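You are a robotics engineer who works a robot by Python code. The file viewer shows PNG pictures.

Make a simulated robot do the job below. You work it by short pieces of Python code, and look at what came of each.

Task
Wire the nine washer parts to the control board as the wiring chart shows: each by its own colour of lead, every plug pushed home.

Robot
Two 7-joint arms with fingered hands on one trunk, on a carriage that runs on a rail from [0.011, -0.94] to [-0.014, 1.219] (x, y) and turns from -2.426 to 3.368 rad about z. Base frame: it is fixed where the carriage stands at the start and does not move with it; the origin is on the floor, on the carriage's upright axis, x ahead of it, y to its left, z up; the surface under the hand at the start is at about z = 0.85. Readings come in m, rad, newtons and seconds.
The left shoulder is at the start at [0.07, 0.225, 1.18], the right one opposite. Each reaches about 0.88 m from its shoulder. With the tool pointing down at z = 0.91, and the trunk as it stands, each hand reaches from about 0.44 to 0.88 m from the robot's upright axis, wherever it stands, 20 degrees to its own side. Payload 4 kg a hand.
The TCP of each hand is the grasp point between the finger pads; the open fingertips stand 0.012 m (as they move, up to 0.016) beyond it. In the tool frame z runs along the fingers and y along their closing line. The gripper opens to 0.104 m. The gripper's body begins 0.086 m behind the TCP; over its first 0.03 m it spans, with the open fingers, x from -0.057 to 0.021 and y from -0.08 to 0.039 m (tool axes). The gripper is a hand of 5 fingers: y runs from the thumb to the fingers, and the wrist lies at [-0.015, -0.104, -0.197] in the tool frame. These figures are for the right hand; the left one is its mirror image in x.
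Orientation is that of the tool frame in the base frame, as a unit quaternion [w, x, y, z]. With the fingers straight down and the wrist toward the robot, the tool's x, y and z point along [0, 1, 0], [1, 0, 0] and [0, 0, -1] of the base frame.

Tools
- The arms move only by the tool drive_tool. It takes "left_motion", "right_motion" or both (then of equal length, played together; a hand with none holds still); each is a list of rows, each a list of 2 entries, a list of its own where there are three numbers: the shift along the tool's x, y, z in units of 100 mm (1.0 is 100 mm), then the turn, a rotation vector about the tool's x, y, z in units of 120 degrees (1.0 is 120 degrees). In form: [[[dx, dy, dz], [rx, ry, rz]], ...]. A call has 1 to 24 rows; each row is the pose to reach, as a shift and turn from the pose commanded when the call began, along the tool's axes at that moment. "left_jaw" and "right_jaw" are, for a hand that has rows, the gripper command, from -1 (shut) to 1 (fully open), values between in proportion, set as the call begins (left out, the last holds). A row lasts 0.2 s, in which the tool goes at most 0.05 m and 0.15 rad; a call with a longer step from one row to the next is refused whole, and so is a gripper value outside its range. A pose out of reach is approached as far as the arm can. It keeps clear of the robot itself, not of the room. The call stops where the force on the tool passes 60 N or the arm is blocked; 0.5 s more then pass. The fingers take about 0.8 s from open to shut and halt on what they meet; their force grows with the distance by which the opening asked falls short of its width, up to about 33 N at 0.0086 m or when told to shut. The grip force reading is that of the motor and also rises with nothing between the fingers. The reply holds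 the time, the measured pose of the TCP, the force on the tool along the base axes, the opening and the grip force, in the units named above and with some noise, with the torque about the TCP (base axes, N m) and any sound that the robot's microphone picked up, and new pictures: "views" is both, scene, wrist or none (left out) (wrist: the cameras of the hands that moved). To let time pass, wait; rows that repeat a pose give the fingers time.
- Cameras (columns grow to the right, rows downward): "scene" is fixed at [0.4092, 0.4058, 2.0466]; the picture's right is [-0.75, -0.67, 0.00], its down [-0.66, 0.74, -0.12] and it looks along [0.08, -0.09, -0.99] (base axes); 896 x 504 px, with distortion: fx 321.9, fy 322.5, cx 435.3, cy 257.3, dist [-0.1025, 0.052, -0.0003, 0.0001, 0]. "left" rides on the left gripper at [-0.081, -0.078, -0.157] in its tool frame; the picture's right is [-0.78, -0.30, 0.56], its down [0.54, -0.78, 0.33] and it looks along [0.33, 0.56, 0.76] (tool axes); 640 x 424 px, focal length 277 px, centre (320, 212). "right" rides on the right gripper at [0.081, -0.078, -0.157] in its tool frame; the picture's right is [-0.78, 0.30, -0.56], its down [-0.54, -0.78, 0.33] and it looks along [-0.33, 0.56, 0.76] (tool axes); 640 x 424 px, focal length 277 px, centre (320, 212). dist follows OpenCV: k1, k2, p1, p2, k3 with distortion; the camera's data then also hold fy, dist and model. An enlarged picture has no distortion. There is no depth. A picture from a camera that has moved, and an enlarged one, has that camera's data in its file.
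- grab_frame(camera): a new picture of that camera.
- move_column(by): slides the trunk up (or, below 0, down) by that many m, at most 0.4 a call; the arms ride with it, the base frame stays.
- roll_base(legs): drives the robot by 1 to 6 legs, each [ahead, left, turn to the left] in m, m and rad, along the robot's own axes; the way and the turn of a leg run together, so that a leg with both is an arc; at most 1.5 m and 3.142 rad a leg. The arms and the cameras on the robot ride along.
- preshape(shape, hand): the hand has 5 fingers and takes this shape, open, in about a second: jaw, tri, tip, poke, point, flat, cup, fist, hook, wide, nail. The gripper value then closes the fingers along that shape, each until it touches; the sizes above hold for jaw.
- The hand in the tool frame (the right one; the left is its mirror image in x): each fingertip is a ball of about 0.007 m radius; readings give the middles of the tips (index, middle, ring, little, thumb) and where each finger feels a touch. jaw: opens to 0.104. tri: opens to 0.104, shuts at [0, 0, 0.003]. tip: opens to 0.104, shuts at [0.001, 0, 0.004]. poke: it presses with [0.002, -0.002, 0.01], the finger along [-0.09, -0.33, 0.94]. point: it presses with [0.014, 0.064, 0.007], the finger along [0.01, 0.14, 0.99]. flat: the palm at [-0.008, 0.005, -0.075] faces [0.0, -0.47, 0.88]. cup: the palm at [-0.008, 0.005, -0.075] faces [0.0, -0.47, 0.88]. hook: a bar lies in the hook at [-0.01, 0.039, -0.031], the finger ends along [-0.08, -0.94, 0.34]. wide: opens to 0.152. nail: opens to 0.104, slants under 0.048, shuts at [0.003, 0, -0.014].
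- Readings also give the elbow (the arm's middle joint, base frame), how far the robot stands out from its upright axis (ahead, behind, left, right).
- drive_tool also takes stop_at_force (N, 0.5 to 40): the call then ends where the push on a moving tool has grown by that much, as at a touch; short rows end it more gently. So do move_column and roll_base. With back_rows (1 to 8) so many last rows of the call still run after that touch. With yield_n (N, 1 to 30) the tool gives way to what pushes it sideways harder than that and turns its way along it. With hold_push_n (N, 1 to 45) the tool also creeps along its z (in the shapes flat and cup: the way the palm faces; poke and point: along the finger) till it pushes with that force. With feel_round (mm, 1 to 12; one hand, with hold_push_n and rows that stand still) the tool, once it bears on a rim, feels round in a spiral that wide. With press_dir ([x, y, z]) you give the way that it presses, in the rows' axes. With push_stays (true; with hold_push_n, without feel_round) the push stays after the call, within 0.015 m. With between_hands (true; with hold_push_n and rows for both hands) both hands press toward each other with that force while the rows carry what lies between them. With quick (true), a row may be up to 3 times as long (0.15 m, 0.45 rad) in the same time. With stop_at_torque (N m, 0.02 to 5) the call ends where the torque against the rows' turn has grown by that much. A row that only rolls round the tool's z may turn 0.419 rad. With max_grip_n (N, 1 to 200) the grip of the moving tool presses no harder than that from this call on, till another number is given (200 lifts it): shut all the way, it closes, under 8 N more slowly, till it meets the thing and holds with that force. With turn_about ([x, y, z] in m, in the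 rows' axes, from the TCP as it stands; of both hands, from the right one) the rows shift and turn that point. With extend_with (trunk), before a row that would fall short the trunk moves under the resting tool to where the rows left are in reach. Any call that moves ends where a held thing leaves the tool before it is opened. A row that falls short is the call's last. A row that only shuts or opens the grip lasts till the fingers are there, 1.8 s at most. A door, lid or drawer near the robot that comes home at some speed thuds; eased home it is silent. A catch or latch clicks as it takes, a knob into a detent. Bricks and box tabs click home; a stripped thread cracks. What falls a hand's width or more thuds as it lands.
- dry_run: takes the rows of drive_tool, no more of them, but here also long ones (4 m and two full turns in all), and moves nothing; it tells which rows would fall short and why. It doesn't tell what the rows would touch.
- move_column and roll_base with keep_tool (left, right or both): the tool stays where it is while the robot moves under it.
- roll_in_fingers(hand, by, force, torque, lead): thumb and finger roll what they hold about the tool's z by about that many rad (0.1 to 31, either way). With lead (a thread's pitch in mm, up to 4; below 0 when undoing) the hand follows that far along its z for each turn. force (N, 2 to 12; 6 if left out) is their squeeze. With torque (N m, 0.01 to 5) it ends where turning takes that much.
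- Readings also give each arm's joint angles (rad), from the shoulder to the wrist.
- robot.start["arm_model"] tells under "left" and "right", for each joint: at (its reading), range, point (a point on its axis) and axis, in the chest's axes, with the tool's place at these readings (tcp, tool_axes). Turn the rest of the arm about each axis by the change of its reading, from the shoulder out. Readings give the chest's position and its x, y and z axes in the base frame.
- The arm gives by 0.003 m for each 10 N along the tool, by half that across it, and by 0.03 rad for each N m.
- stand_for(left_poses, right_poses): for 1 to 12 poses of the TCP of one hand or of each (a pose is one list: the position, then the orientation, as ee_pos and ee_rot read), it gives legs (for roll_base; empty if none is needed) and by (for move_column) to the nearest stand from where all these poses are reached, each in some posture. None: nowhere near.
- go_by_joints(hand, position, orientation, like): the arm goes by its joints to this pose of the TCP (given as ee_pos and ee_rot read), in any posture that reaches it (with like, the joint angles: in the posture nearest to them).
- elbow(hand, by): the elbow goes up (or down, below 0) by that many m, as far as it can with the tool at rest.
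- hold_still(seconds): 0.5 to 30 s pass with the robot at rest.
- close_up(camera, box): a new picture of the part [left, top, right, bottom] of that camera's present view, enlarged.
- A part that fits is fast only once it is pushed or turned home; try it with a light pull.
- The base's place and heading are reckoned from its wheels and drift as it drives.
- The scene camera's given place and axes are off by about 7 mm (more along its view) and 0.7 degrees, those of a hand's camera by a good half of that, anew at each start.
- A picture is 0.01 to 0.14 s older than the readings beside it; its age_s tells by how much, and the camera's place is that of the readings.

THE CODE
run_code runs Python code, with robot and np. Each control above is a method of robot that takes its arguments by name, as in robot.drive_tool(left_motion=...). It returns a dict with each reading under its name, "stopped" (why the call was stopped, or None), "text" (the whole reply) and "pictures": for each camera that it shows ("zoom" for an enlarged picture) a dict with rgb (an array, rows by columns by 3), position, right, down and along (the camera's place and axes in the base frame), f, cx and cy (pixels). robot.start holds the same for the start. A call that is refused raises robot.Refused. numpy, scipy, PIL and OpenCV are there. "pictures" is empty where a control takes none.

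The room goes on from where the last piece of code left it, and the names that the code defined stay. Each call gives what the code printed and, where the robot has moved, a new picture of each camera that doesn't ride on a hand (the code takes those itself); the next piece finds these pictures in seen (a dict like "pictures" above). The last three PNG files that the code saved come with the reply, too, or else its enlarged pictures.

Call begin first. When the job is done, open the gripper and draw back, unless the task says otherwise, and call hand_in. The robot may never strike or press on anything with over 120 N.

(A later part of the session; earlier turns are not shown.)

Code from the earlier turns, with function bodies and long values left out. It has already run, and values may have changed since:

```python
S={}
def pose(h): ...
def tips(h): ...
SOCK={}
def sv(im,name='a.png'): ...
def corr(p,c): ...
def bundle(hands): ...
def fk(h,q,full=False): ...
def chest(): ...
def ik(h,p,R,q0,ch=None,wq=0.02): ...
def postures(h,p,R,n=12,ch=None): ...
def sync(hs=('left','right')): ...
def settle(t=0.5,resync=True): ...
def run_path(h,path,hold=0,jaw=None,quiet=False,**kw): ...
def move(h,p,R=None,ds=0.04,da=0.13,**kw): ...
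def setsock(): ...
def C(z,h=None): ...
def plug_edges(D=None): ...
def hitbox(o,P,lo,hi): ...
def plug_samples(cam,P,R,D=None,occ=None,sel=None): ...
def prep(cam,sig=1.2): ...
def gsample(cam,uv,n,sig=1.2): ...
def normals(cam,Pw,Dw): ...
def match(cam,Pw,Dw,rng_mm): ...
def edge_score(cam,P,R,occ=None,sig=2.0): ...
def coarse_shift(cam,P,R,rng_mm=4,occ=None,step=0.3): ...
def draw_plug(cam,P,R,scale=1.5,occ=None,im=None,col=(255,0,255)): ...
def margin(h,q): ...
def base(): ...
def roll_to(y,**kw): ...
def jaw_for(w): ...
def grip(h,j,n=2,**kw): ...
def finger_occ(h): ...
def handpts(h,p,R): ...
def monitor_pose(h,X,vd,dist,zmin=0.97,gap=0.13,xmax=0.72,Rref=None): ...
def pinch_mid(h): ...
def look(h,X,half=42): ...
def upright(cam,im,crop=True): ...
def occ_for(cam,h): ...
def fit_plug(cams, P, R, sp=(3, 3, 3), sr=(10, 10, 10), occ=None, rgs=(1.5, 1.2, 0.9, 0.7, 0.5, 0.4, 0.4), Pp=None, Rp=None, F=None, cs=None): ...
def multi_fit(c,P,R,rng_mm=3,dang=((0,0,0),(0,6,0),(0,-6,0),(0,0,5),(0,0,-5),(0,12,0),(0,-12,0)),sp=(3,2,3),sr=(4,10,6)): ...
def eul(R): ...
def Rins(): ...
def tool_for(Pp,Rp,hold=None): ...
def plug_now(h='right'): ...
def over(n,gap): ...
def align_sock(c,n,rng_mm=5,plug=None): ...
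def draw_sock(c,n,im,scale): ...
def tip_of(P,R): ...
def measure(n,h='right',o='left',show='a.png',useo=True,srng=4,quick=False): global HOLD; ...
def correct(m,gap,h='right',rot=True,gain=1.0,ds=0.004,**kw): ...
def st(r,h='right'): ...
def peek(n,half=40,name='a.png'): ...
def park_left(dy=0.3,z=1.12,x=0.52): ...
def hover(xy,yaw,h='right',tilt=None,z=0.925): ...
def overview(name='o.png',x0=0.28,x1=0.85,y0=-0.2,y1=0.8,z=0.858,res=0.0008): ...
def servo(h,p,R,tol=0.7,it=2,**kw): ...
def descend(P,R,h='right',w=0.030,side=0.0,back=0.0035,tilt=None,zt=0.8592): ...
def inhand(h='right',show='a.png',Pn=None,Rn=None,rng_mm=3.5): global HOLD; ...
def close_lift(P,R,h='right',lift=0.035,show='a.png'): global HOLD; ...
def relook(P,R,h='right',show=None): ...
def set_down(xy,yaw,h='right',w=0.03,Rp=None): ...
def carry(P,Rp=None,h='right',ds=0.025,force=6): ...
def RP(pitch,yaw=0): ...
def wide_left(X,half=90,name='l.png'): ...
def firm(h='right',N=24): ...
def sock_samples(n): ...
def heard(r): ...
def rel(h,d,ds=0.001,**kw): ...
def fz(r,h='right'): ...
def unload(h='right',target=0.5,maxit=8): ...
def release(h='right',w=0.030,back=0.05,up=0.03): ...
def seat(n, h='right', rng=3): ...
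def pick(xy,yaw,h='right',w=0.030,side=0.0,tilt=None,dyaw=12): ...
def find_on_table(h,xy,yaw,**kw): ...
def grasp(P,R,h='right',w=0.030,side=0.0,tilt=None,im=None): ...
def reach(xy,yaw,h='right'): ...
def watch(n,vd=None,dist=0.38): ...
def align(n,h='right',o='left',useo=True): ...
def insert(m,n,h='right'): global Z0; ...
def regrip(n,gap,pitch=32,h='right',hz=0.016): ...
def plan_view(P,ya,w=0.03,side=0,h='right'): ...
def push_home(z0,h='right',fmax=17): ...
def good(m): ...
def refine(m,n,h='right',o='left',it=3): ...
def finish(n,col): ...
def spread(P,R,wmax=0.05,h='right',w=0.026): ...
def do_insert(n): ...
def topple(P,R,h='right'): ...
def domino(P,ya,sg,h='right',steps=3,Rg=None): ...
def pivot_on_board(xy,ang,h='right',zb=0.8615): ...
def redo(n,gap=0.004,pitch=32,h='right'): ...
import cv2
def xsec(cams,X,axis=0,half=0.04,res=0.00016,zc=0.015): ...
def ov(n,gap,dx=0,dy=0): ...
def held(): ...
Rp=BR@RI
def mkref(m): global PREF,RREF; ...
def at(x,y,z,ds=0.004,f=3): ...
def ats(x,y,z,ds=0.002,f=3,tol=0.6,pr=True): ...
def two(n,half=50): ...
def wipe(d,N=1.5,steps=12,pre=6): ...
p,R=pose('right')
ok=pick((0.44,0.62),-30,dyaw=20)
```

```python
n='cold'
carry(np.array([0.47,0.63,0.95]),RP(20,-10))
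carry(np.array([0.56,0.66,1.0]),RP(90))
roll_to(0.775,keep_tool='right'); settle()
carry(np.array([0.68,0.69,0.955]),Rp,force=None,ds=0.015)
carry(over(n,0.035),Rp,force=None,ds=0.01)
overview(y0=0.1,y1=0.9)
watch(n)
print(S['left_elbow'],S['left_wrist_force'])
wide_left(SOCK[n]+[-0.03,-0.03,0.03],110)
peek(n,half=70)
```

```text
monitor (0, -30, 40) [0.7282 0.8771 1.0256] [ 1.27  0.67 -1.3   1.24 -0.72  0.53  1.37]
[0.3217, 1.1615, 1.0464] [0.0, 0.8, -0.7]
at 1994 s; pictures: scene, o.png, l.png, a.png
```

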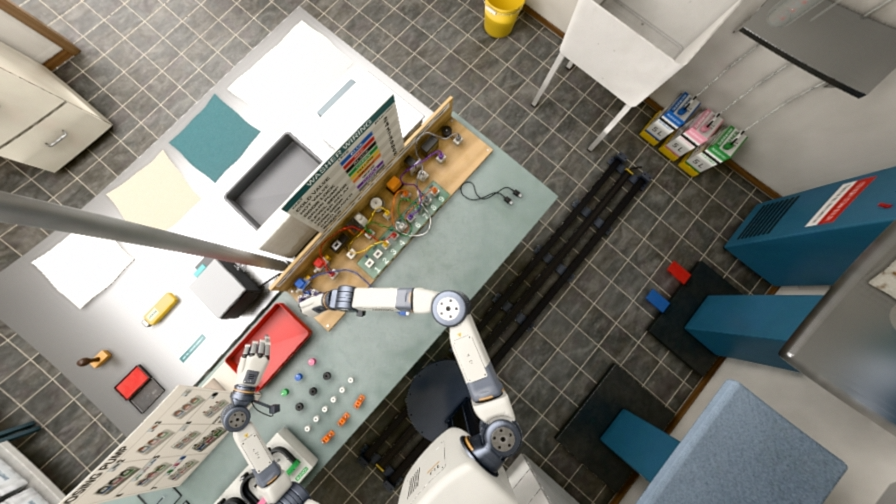

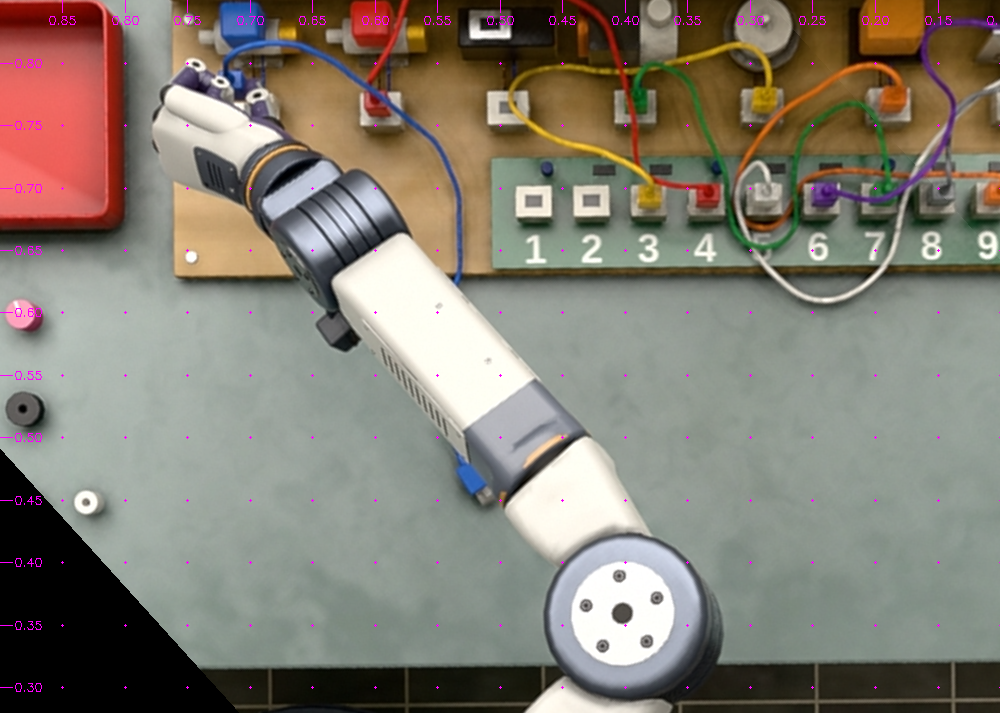

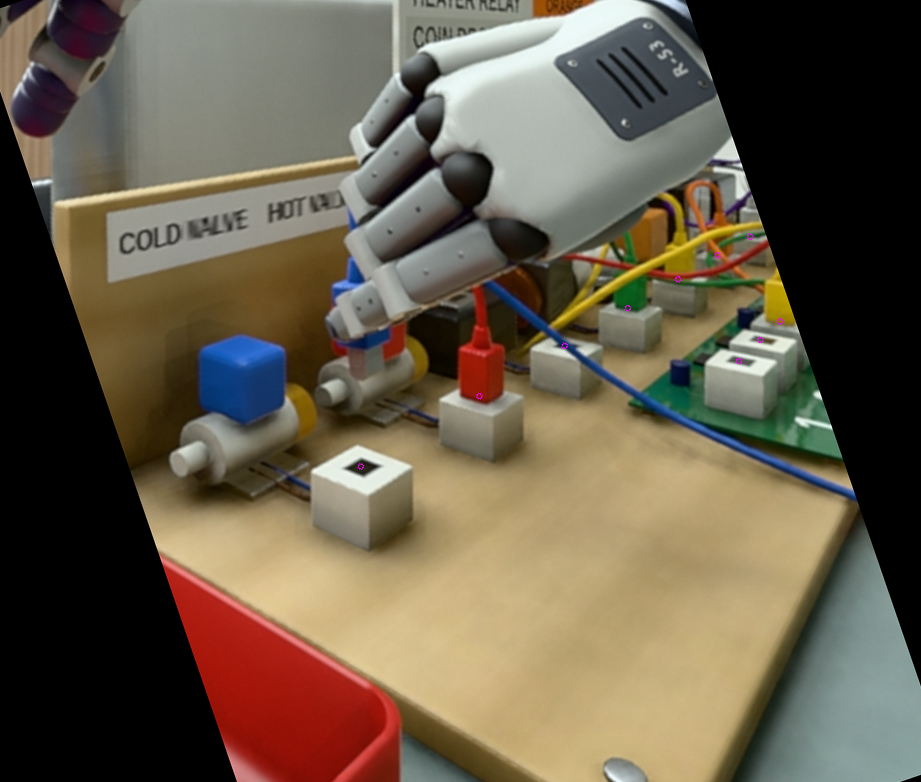

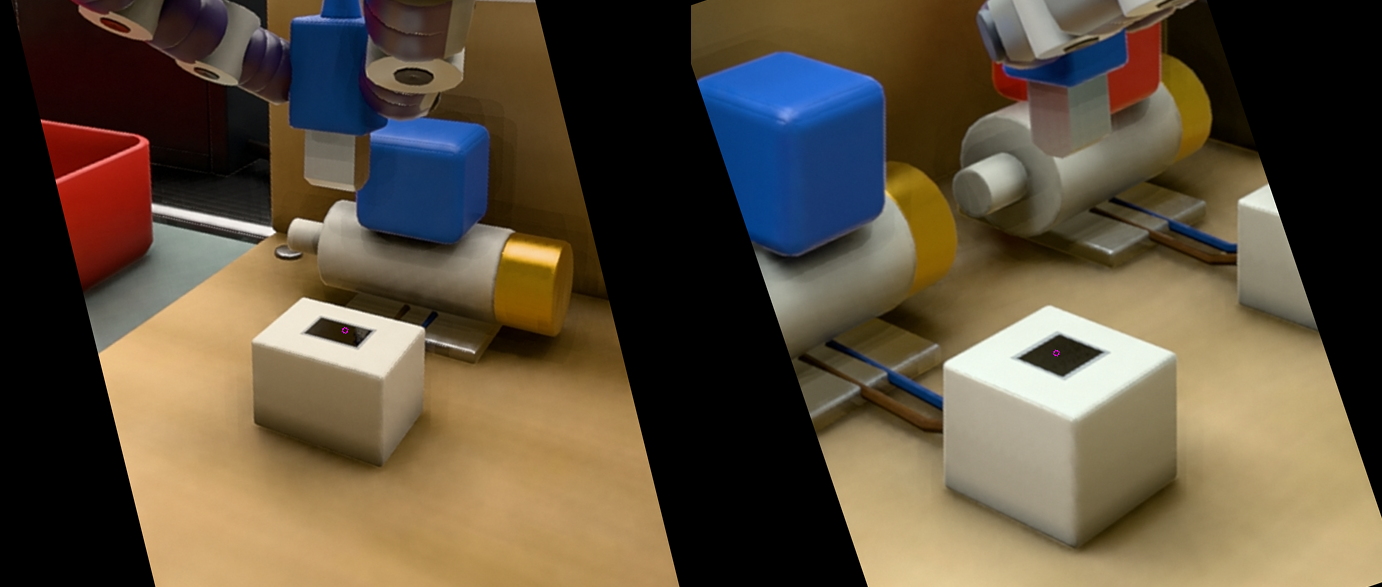

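```python
m=do_insert('cold')
```

```text
in hand: ball in plug frame mm [-1.3  2.   4. ] axis in tool [ 0.819 -0.012  0.573] wide [ 0.002 -1.    -0.025] {'n': 88, 'of': 91, 'rms': 0.087, 'sc': 61.0} w 0.013 11.2
cold tip off mm [ 0.64 -1.9  12.31] ang [-0.2 -0.1 -2.9] {'n': 113, 'of': 143, 'rms': 0.091, 'sc': 87.5, 't': np.float64(0.0)} sock [([-0.4, 0.5, -0.0], 0.21), ([-0.4, -0.5, -0.4], 0.22)]
cold tip off mm [0.   1.99 4.87] ang [3.7 0.4 3. ] {'n': 123, 'of': 144, 'rms': 0.092, 'sc': 85.8, 't': np.float64(-0.5)} sock [([-1.1, 1.2, -0.9], 0.2), ([-0.4, -0.4, -0.4], 0.19)]
cold tip off mm [ 0.08 -0.27  5.2 ] ang [-0.2 -0.3  1. ] {'n': 128, 'of': 145, 'rms': 0.075, 'sc': 94.2, 't': np.float64(3.0)} sock [([-0.5, 0.3, -1.1], 0.18), ([-0.5, -0.6, -0.4], 0.19)]
pos [0.7472, 0.6953, 0.9034] F [0.3, -0.6, 1.5] None M [-0.02, 0.0, -0.02] w 0.0126 23.9 []
entered 9.6
  push depth 11.5 F [-0.4   0.31  8.45] thumb dx -0.3 [] 
  push depth 16.6 F [-0.74 -0.34  9.77] thumb dx 1.4 ['heard: snap'] 
  push depth 16.2 F [-1.24 -0.88 12.58] thumb dx 1.4 [] 
(True, np.float64(16.199999999999992))
at 2009 s; pictures: scene, b.png, a.png, c.png
```

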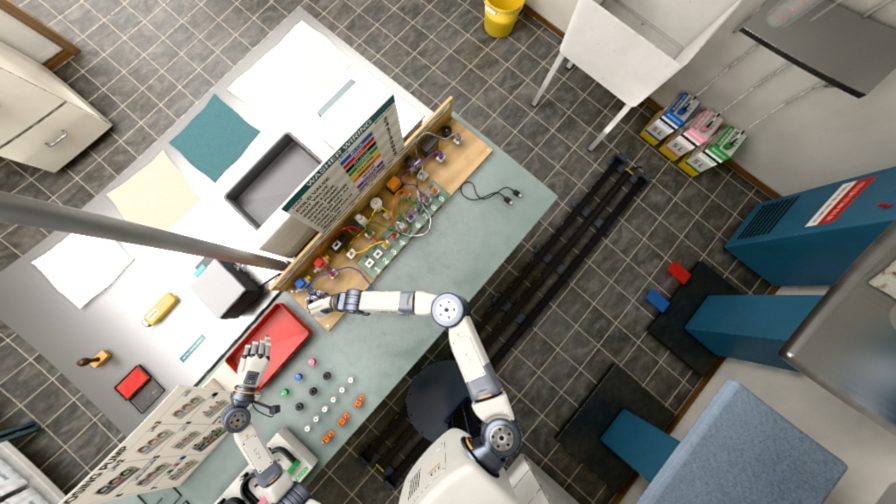

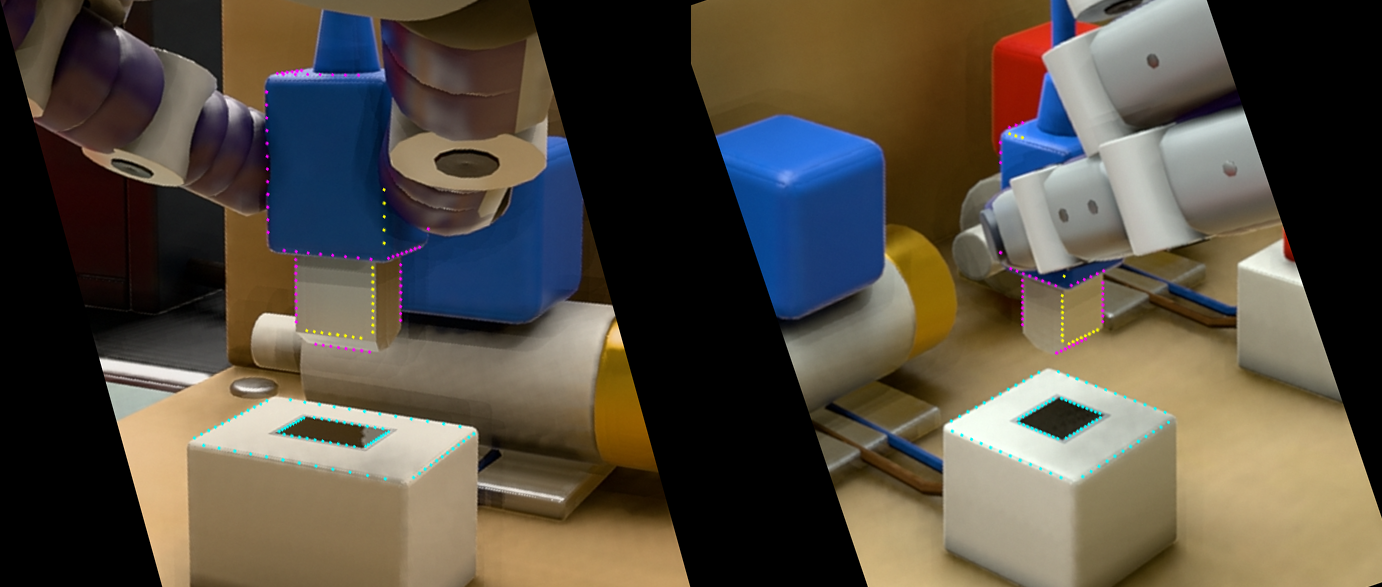

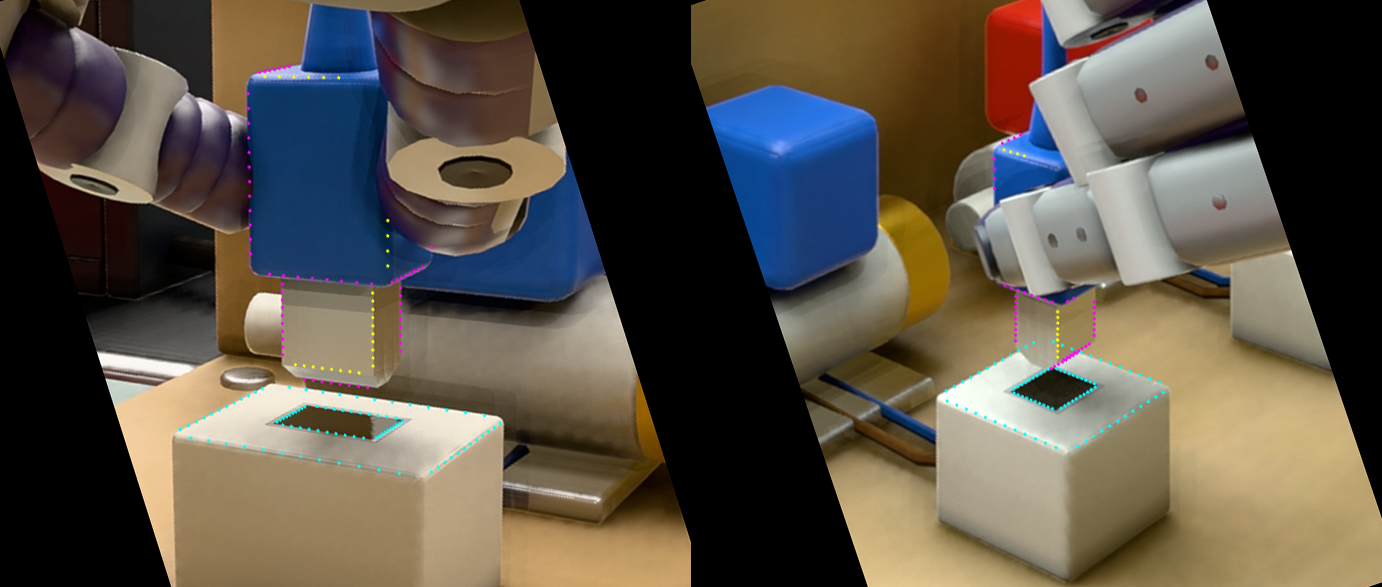

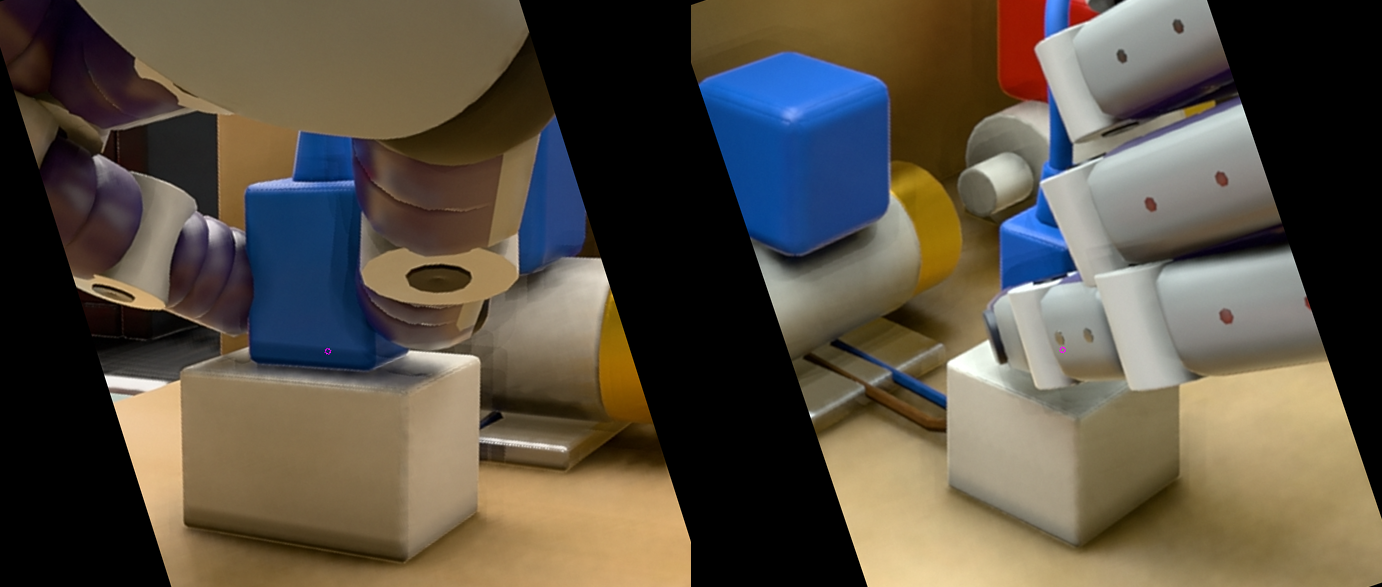

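```python
finish('cold','blue')
p,R=pose('right')
move('right',p+[-0.05,0,0.06],R)
move('right',np.array([0.52,0.62,1.06]),R)
park_left(dy=0.27,x=0.45,z=1.15)
roll_to(0.66)
hover((0.465,0.523),35)
settle(0.5)
z=look('right',np.array([0.465,0.523,0.857]),70)
sv(cv2.resize(z['rgb'],None,fx=1.5,fy=1.5),'b.png')
```

```text
unload 0.8974 6.55 []
  unload 0.8978 4.11 []
  unload 0.8977 2.6 []
  unload 0.8978 1.35 []
cold seat: plug offset mm [-0.1  0.3  0.1] {'n': 62, 'of': 73, 'rms': 0.079, 'sc': 48.1} 0.15
cold seat: plug offset mm [-0.1 -0.1  0.3] {'n': 63, 'of': 69, 'rms': 0.064, 'sc': 48.3} 0.15
at 2035 s; pictures: scene, a.png, b.png
```

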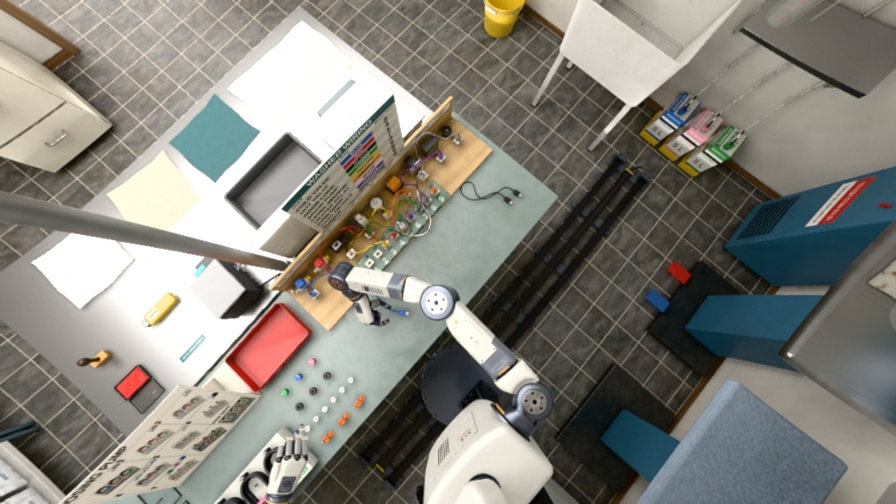

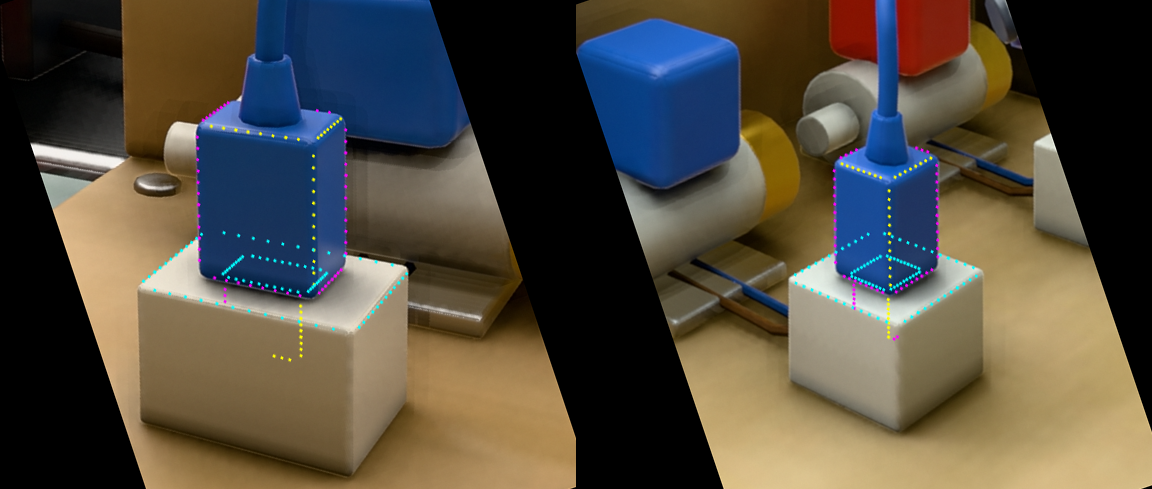

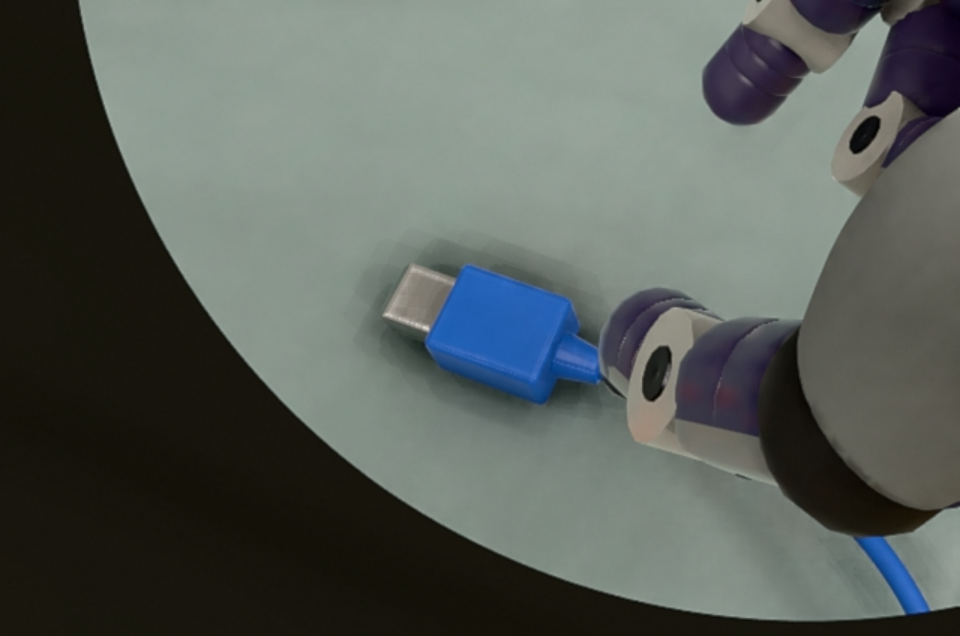

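```python
P_,R_,ya,im=find_on_table('right',(0.465,0.523),35)
print(P_,R_,ya)
sv(im,'b.png')
```

```text
plug [0.4686 0.5232 0.8561] yaw 31.5 [-148.5    0.9    0.3] {'n': 106, 'of': 109, 'rms': 0.068, 'sc': 74.4} 0.117
[0.4686 0.5232 0.8561] [[-0.853   0.5217 -0.0159]
 [-0.5217 -0.8531 -0.0032]
 [-0.0152  0.0056  0.9999]] 31.451416765062007
at 2035 s; pictures: a.png, b.png
```

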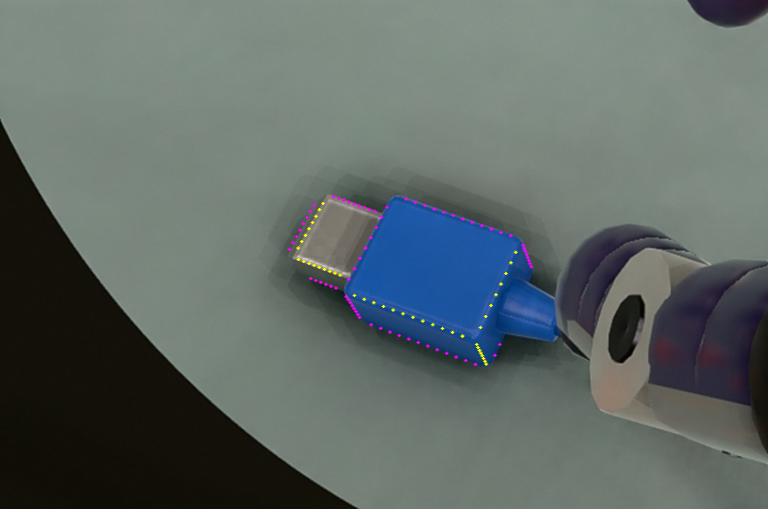

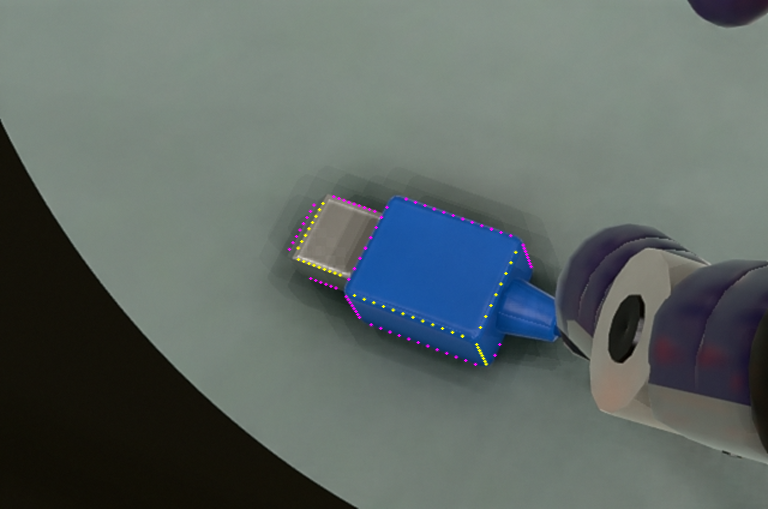

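```python
ok=pick((0.4686,0.5232),31)
print(ok,held())
if held()[0]:
    carry(np.array([0.46,0.56,0.90]),RP(0,15))
    roll_to(0.74,keep_tool='right'); settle()
    carry(np.array([0.44,0.66,0.89]),RP(0,-5))
    set_down((0.44,0.66),-5)
    p,R=pose('right')
    move('right',np.array([0.48,0.58,1.05]),R)
    roll_to(0.12)
    overview(y0=-0.2,y1=0.8)
```

```text
plug [0.469  0.523  0.8559] yaw 31.6 [-148.4    0.7    0. ] {'n': 101, 'of': 110, 'rms': 0.066, 'sc': 72.4} 0.129
ball mid - plug (along back, side, up) mm [ 4.1 -1.5  3.6] ballz 0.8595 True touch [4] [-0.5, -0.9, 0.6]
relook: ball in plug frame [-4.6  1.1  1.8] moved [-0.2 -0.6  1.7] {'n': 105, 'of': 117, 'rms': 0.074, 'sc': 72.4}
relook: ball in plug frame [-0.7 -1.5  3.3] moved [ 0.8 -0.1 -1.1] {'n': 93, 'of': 106, 'rms': 0.075, 'sc': 63.0}
in hand: ball in plug frame mm [-0.2  1.   5.4] axis in tool [ 0.768 -0.023  0.64 ] wide [-0.002 -0.999 -0.033] {'n': 64, 'of': 81, 'rms': 0.075, 'sc': 49.4} w 0.0122 24.0
True (True, 0.0258)
at 2076 s; pictures: scene, b.png, o.png
```

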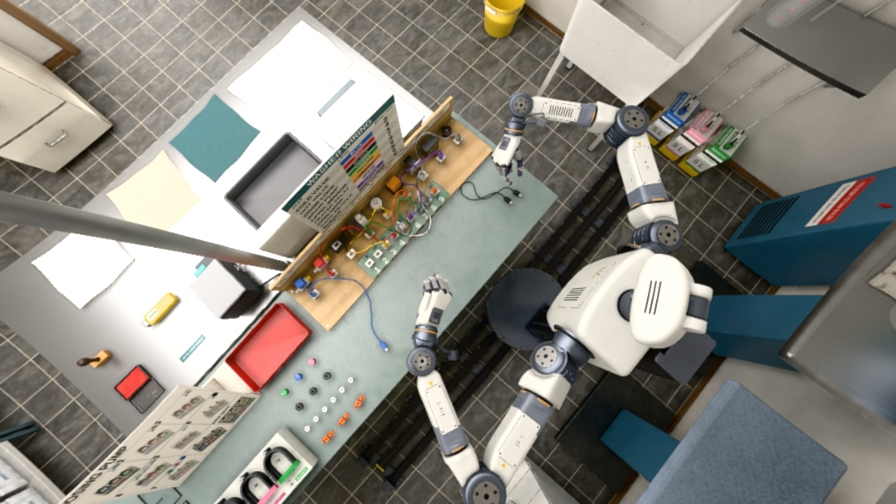

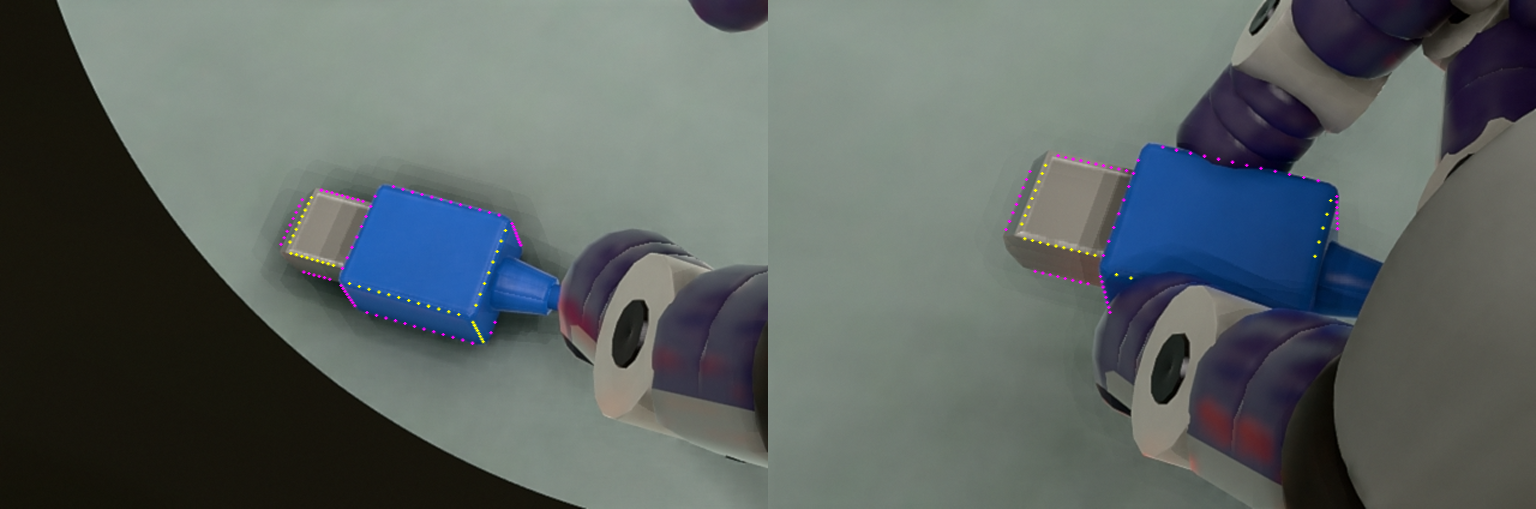

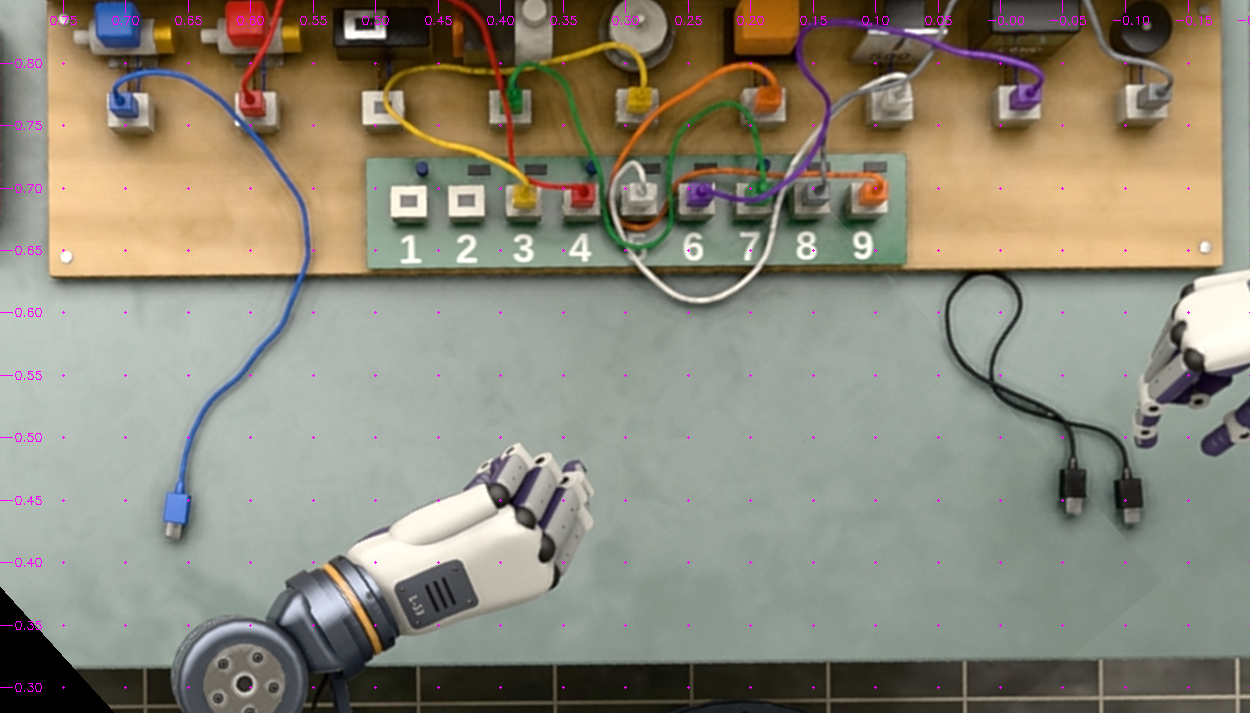

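```python
roll_to(0.06)
hover((0.46,-0.06),0,z=0.95)
settle(0.5)
z=look('right',np.array([0.53,-0.02,0.852]),110)
sv(cv2.resize(np.clip(z['rgb'].astype(float)**0.7*5.2,0,255).astype(np.uint8),None,fx=1.6,fy=1.6),'b.png')
zl=look('left',np.array([0.53,-0.02,0.852]),60)
sv(cv2.resize(np.clip(zl['rgb'].astype(float)**0.7*5.2,0,255).astype(np.uint8),None,fx=1.6,fy=1.6),'c.png')
```

```text
at 2080 s; pictures: scene, b.png, c.png
```

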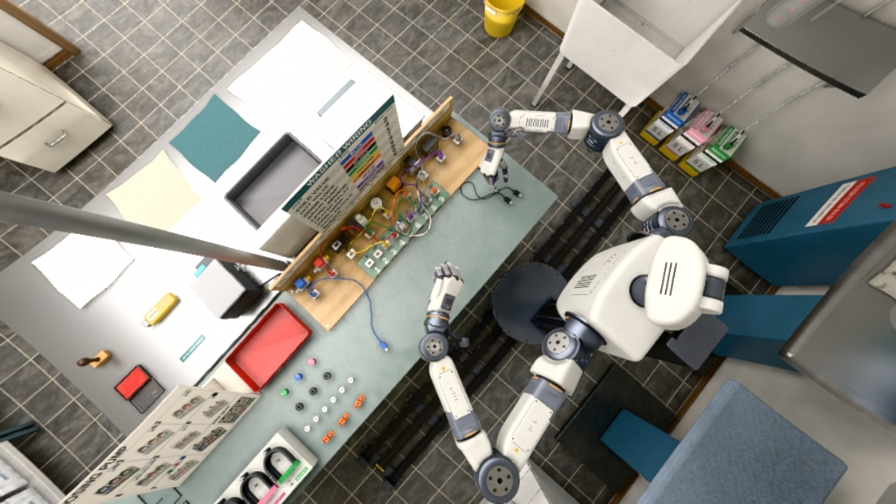

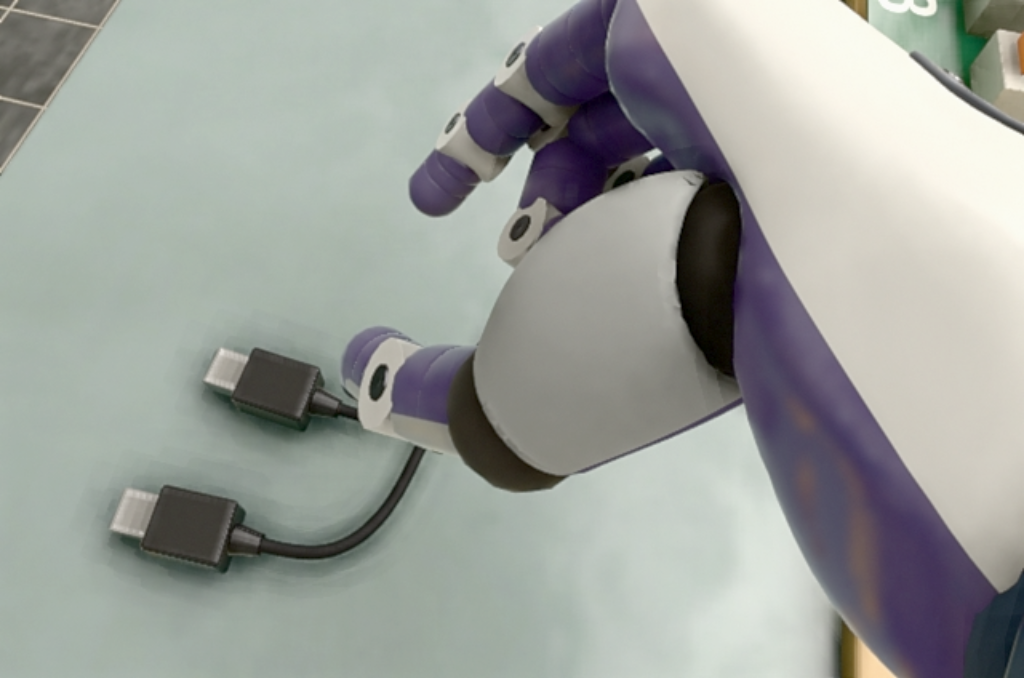

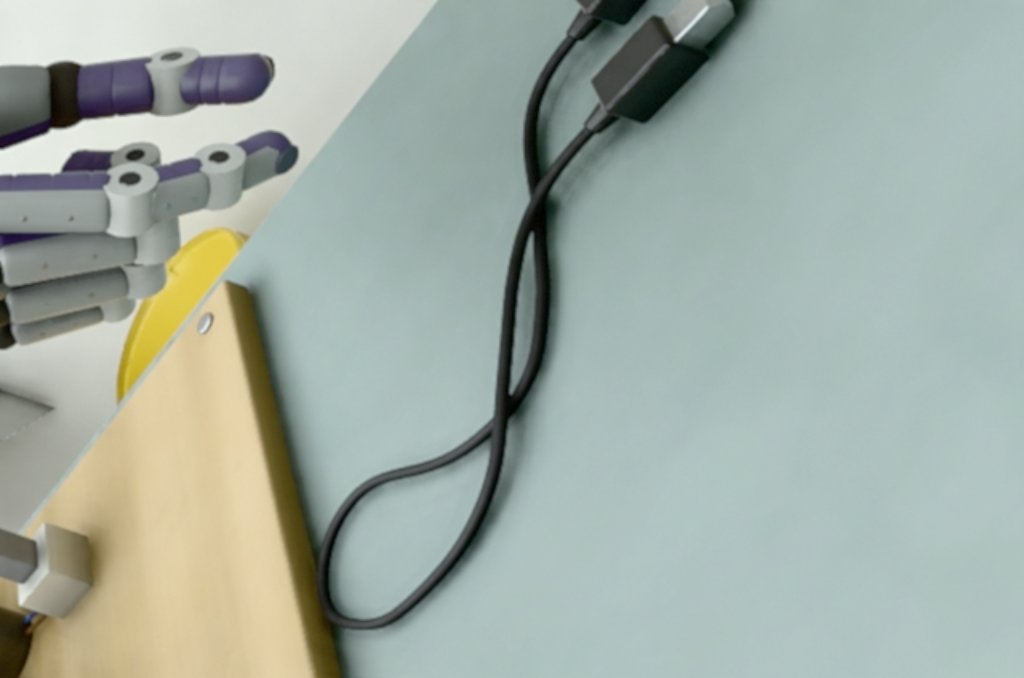

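```python
ok=pick((0.463,-0.058),0)
print(ok,held())
if held()[0]:
    carry(np.array([0.45,-0.04,0.91]),RP(0,0))
    carry(np.array([0.43,0.10,0.90]),RP(0,-15))
    roll_to(0.34,keep_tool='right'); settle()
    carry(np.array([0.43,0.31,0.88]),RP(0,-30))
    set_down((0.43,0.31),-30)
    p,R=pose('right')
    move('right',p+[0.0,0.0,0.12],R)
    roll_to(0.08)
    p,R=pose('right')
    move('right',np.array([0.5,-0.2,1.05]),R)
    overview(y0=-0.2,y1=0.8)
```

```text
plug [ 0.46   -0.0607  0.8563] yaw -1.6 [178.4   0.6   0. ] {'n': 90, 'of': 103, 'rms': 0.058, 'sc': 67.0} 0.13
ball mid - plug (along back, side, up) mm [1.3 0.1 3.5] ballz 0.8598 True touch [4] [-0.8, -0.6, 0.4]
relook: ball in plug frame [0.5 1.4 3.8] moved [ 1.9  1.4 -0.3] {'n': 82, 'of': 105, 'rms': 0.077, 'sc': 56.7}
relook: ball in plug frame [-5.  -1.4  4.6] moved [-2.3 -1.1  0.1] {'n': 98, 'of': 111, 'rms': 0.087, 'sc': 61.5}
relook: ball in plug frame [-1.9 -1.7  4.9] moved [ 1.2 -0.2 -0.1] {'n': 92, 'of': 104, 'rms': 0.088, 'sc': 58.0}
in hand: ball in plug frame mm [-1.6  2.9  4.4] axis in tool [ 0.775 -0.03   0.631] wide [-0.027 -1.    -0.014] {'n': 72, 'of': 88, 'rms': 0.065, 'sc': 57.9} w 0.0124 24.8
True (True, 0.0264)
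at 2139 s; pictures: scene, b.png, o.png
```

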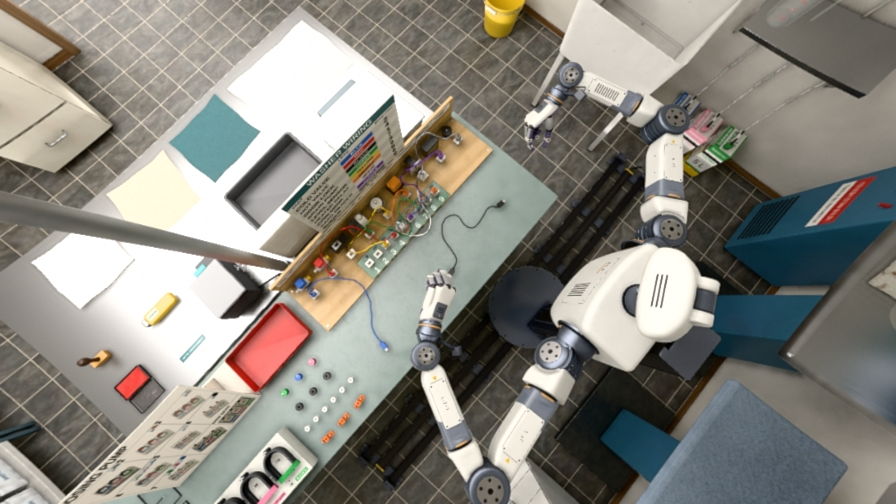

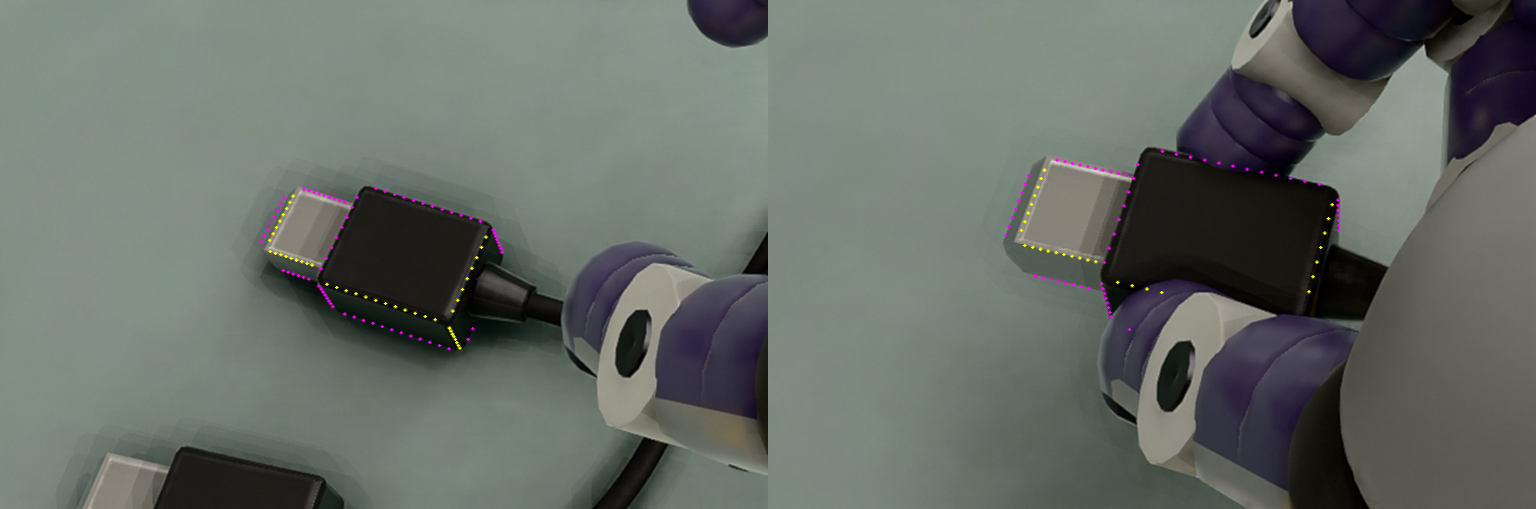

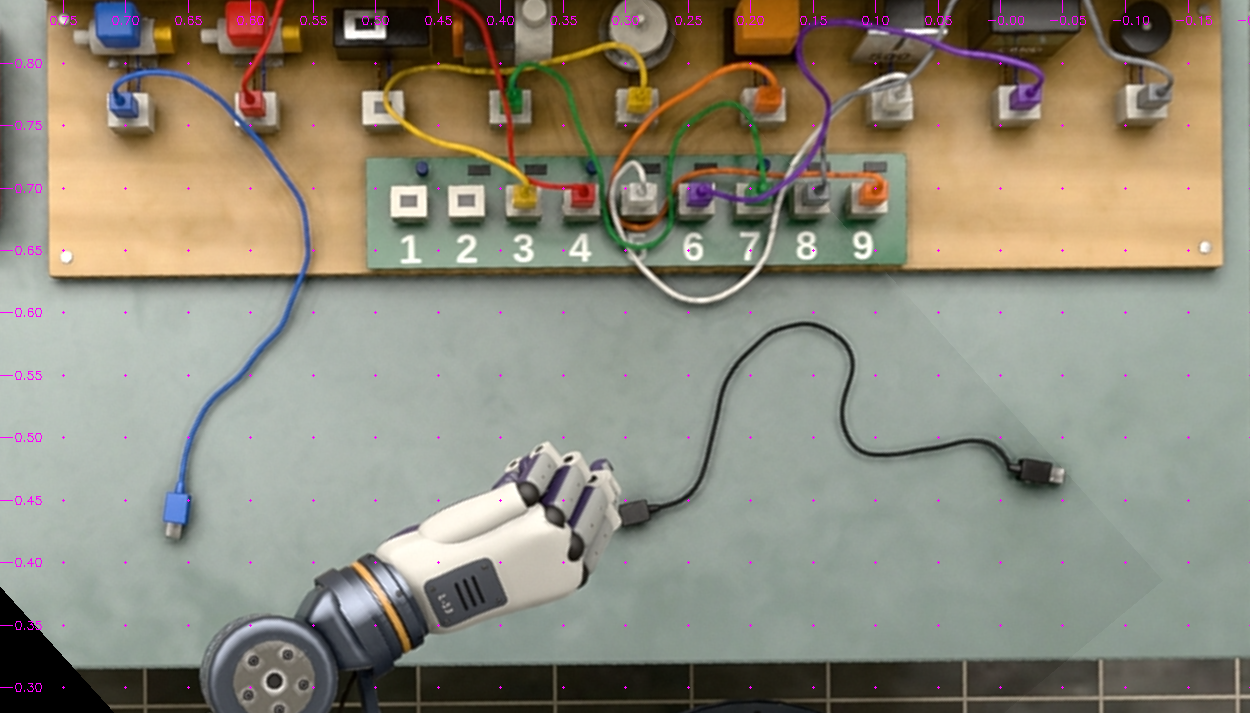

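```python
roll_to(0.16)
print(reach((0.472,-0.028),83))
ok=pick((0.472,-0.028),83)
print(ok,held())
```

```text
every row is in reach
True
plug [ 0.4731 -0.0319  0.8559] yaw 79.9 [-100.1    0.9   -0.1] {'n': 91, 'of': 107, 'rms': 0.079, 'sc': 61.9} 0.105
ball mid - plug (along back, side, up) mm [ 1.8 -2.   3.9] ballz 0.8597 True touch [] [0.6, 0.1, -0.1]
relook: ball in plug frame [-0.2  3.   3.3] moved [-0.7  1.8  0.5] {'n': 101, 'of': 120, 'rms': 0.089, 'sc': 69.9}
relook: ball in plug frame [-1.  -1.   4.7] moved [-0.6 -0.8 -0.1] {'n': 89, 'of': 108, 'rms': 0.098, 'sc': 58.8}
in hand: ball in plug frame mm [ 0.4 -0.2  7. ] axis in tool [ 0.787 -0.022  0.617] wide [-0.02 -1.   -0.01] {'n': 62, 'of': 77, 'rms': 0.085, 'sc': 44.7} w 0.0128 10.9
True (True, 0.0266)
at 2162 s; pictures: scene, b.png
```

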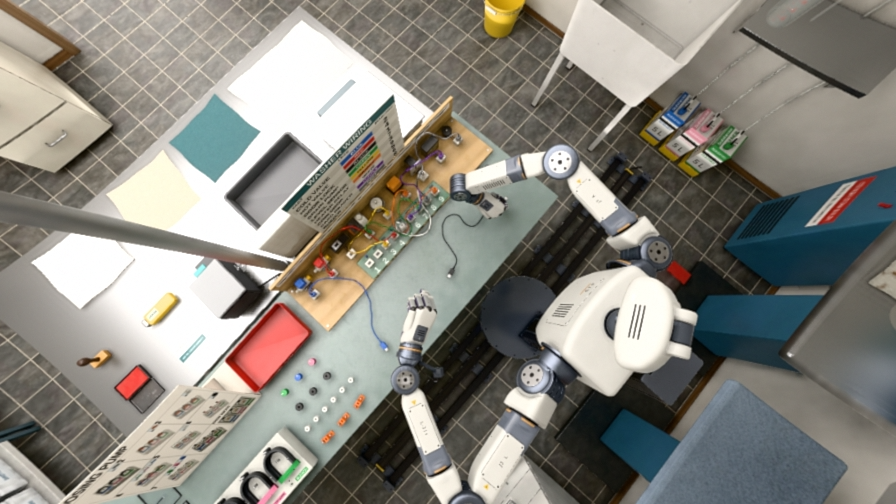

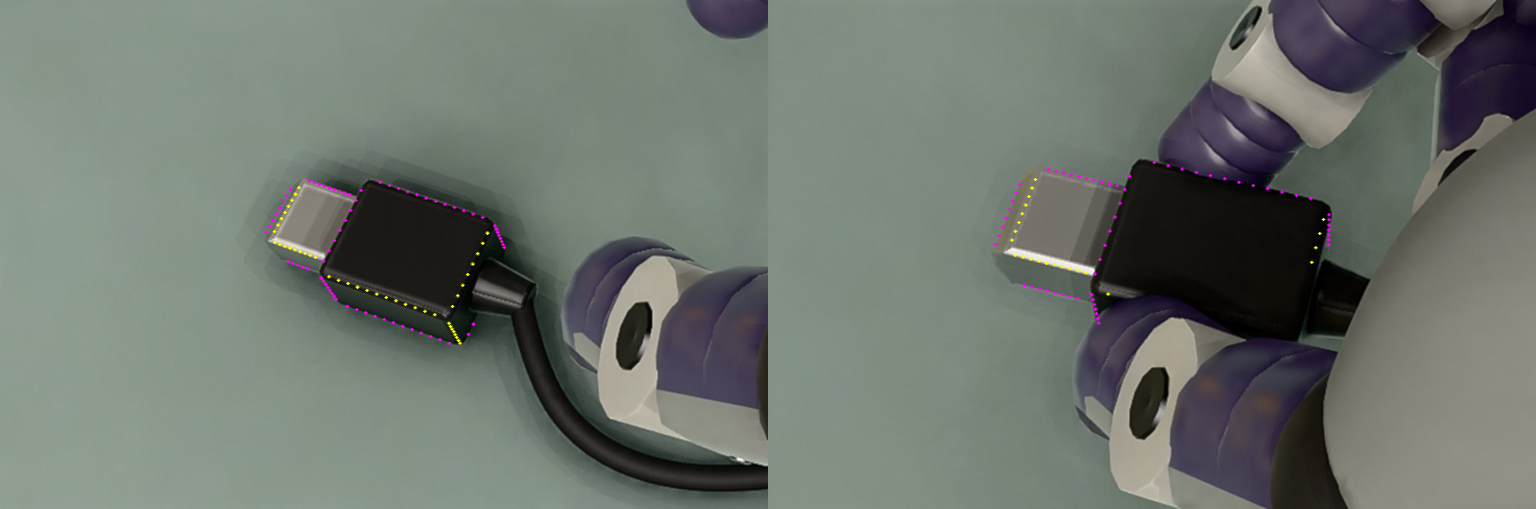

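```python
carry(np.array([0.45,0.02,0.872]),RP(0,55))
carry(np.array([0.42,0.10,0.872]),RP(0,20))
roll_to(0.30,keep_tool='right'); settle()
carry(np.array([0.41,0.20,0.870]),RP(0,5))
print(held())
set_down((0.41,0.205),5)
p,R=pose('right')
move('right',p+[0.0,-0.15,0.12],R)
overview(y0=-0.2,y1=0.8)
```

```text
(True, 0.0279)
at 2188 s; pictures: scene, o.png
```

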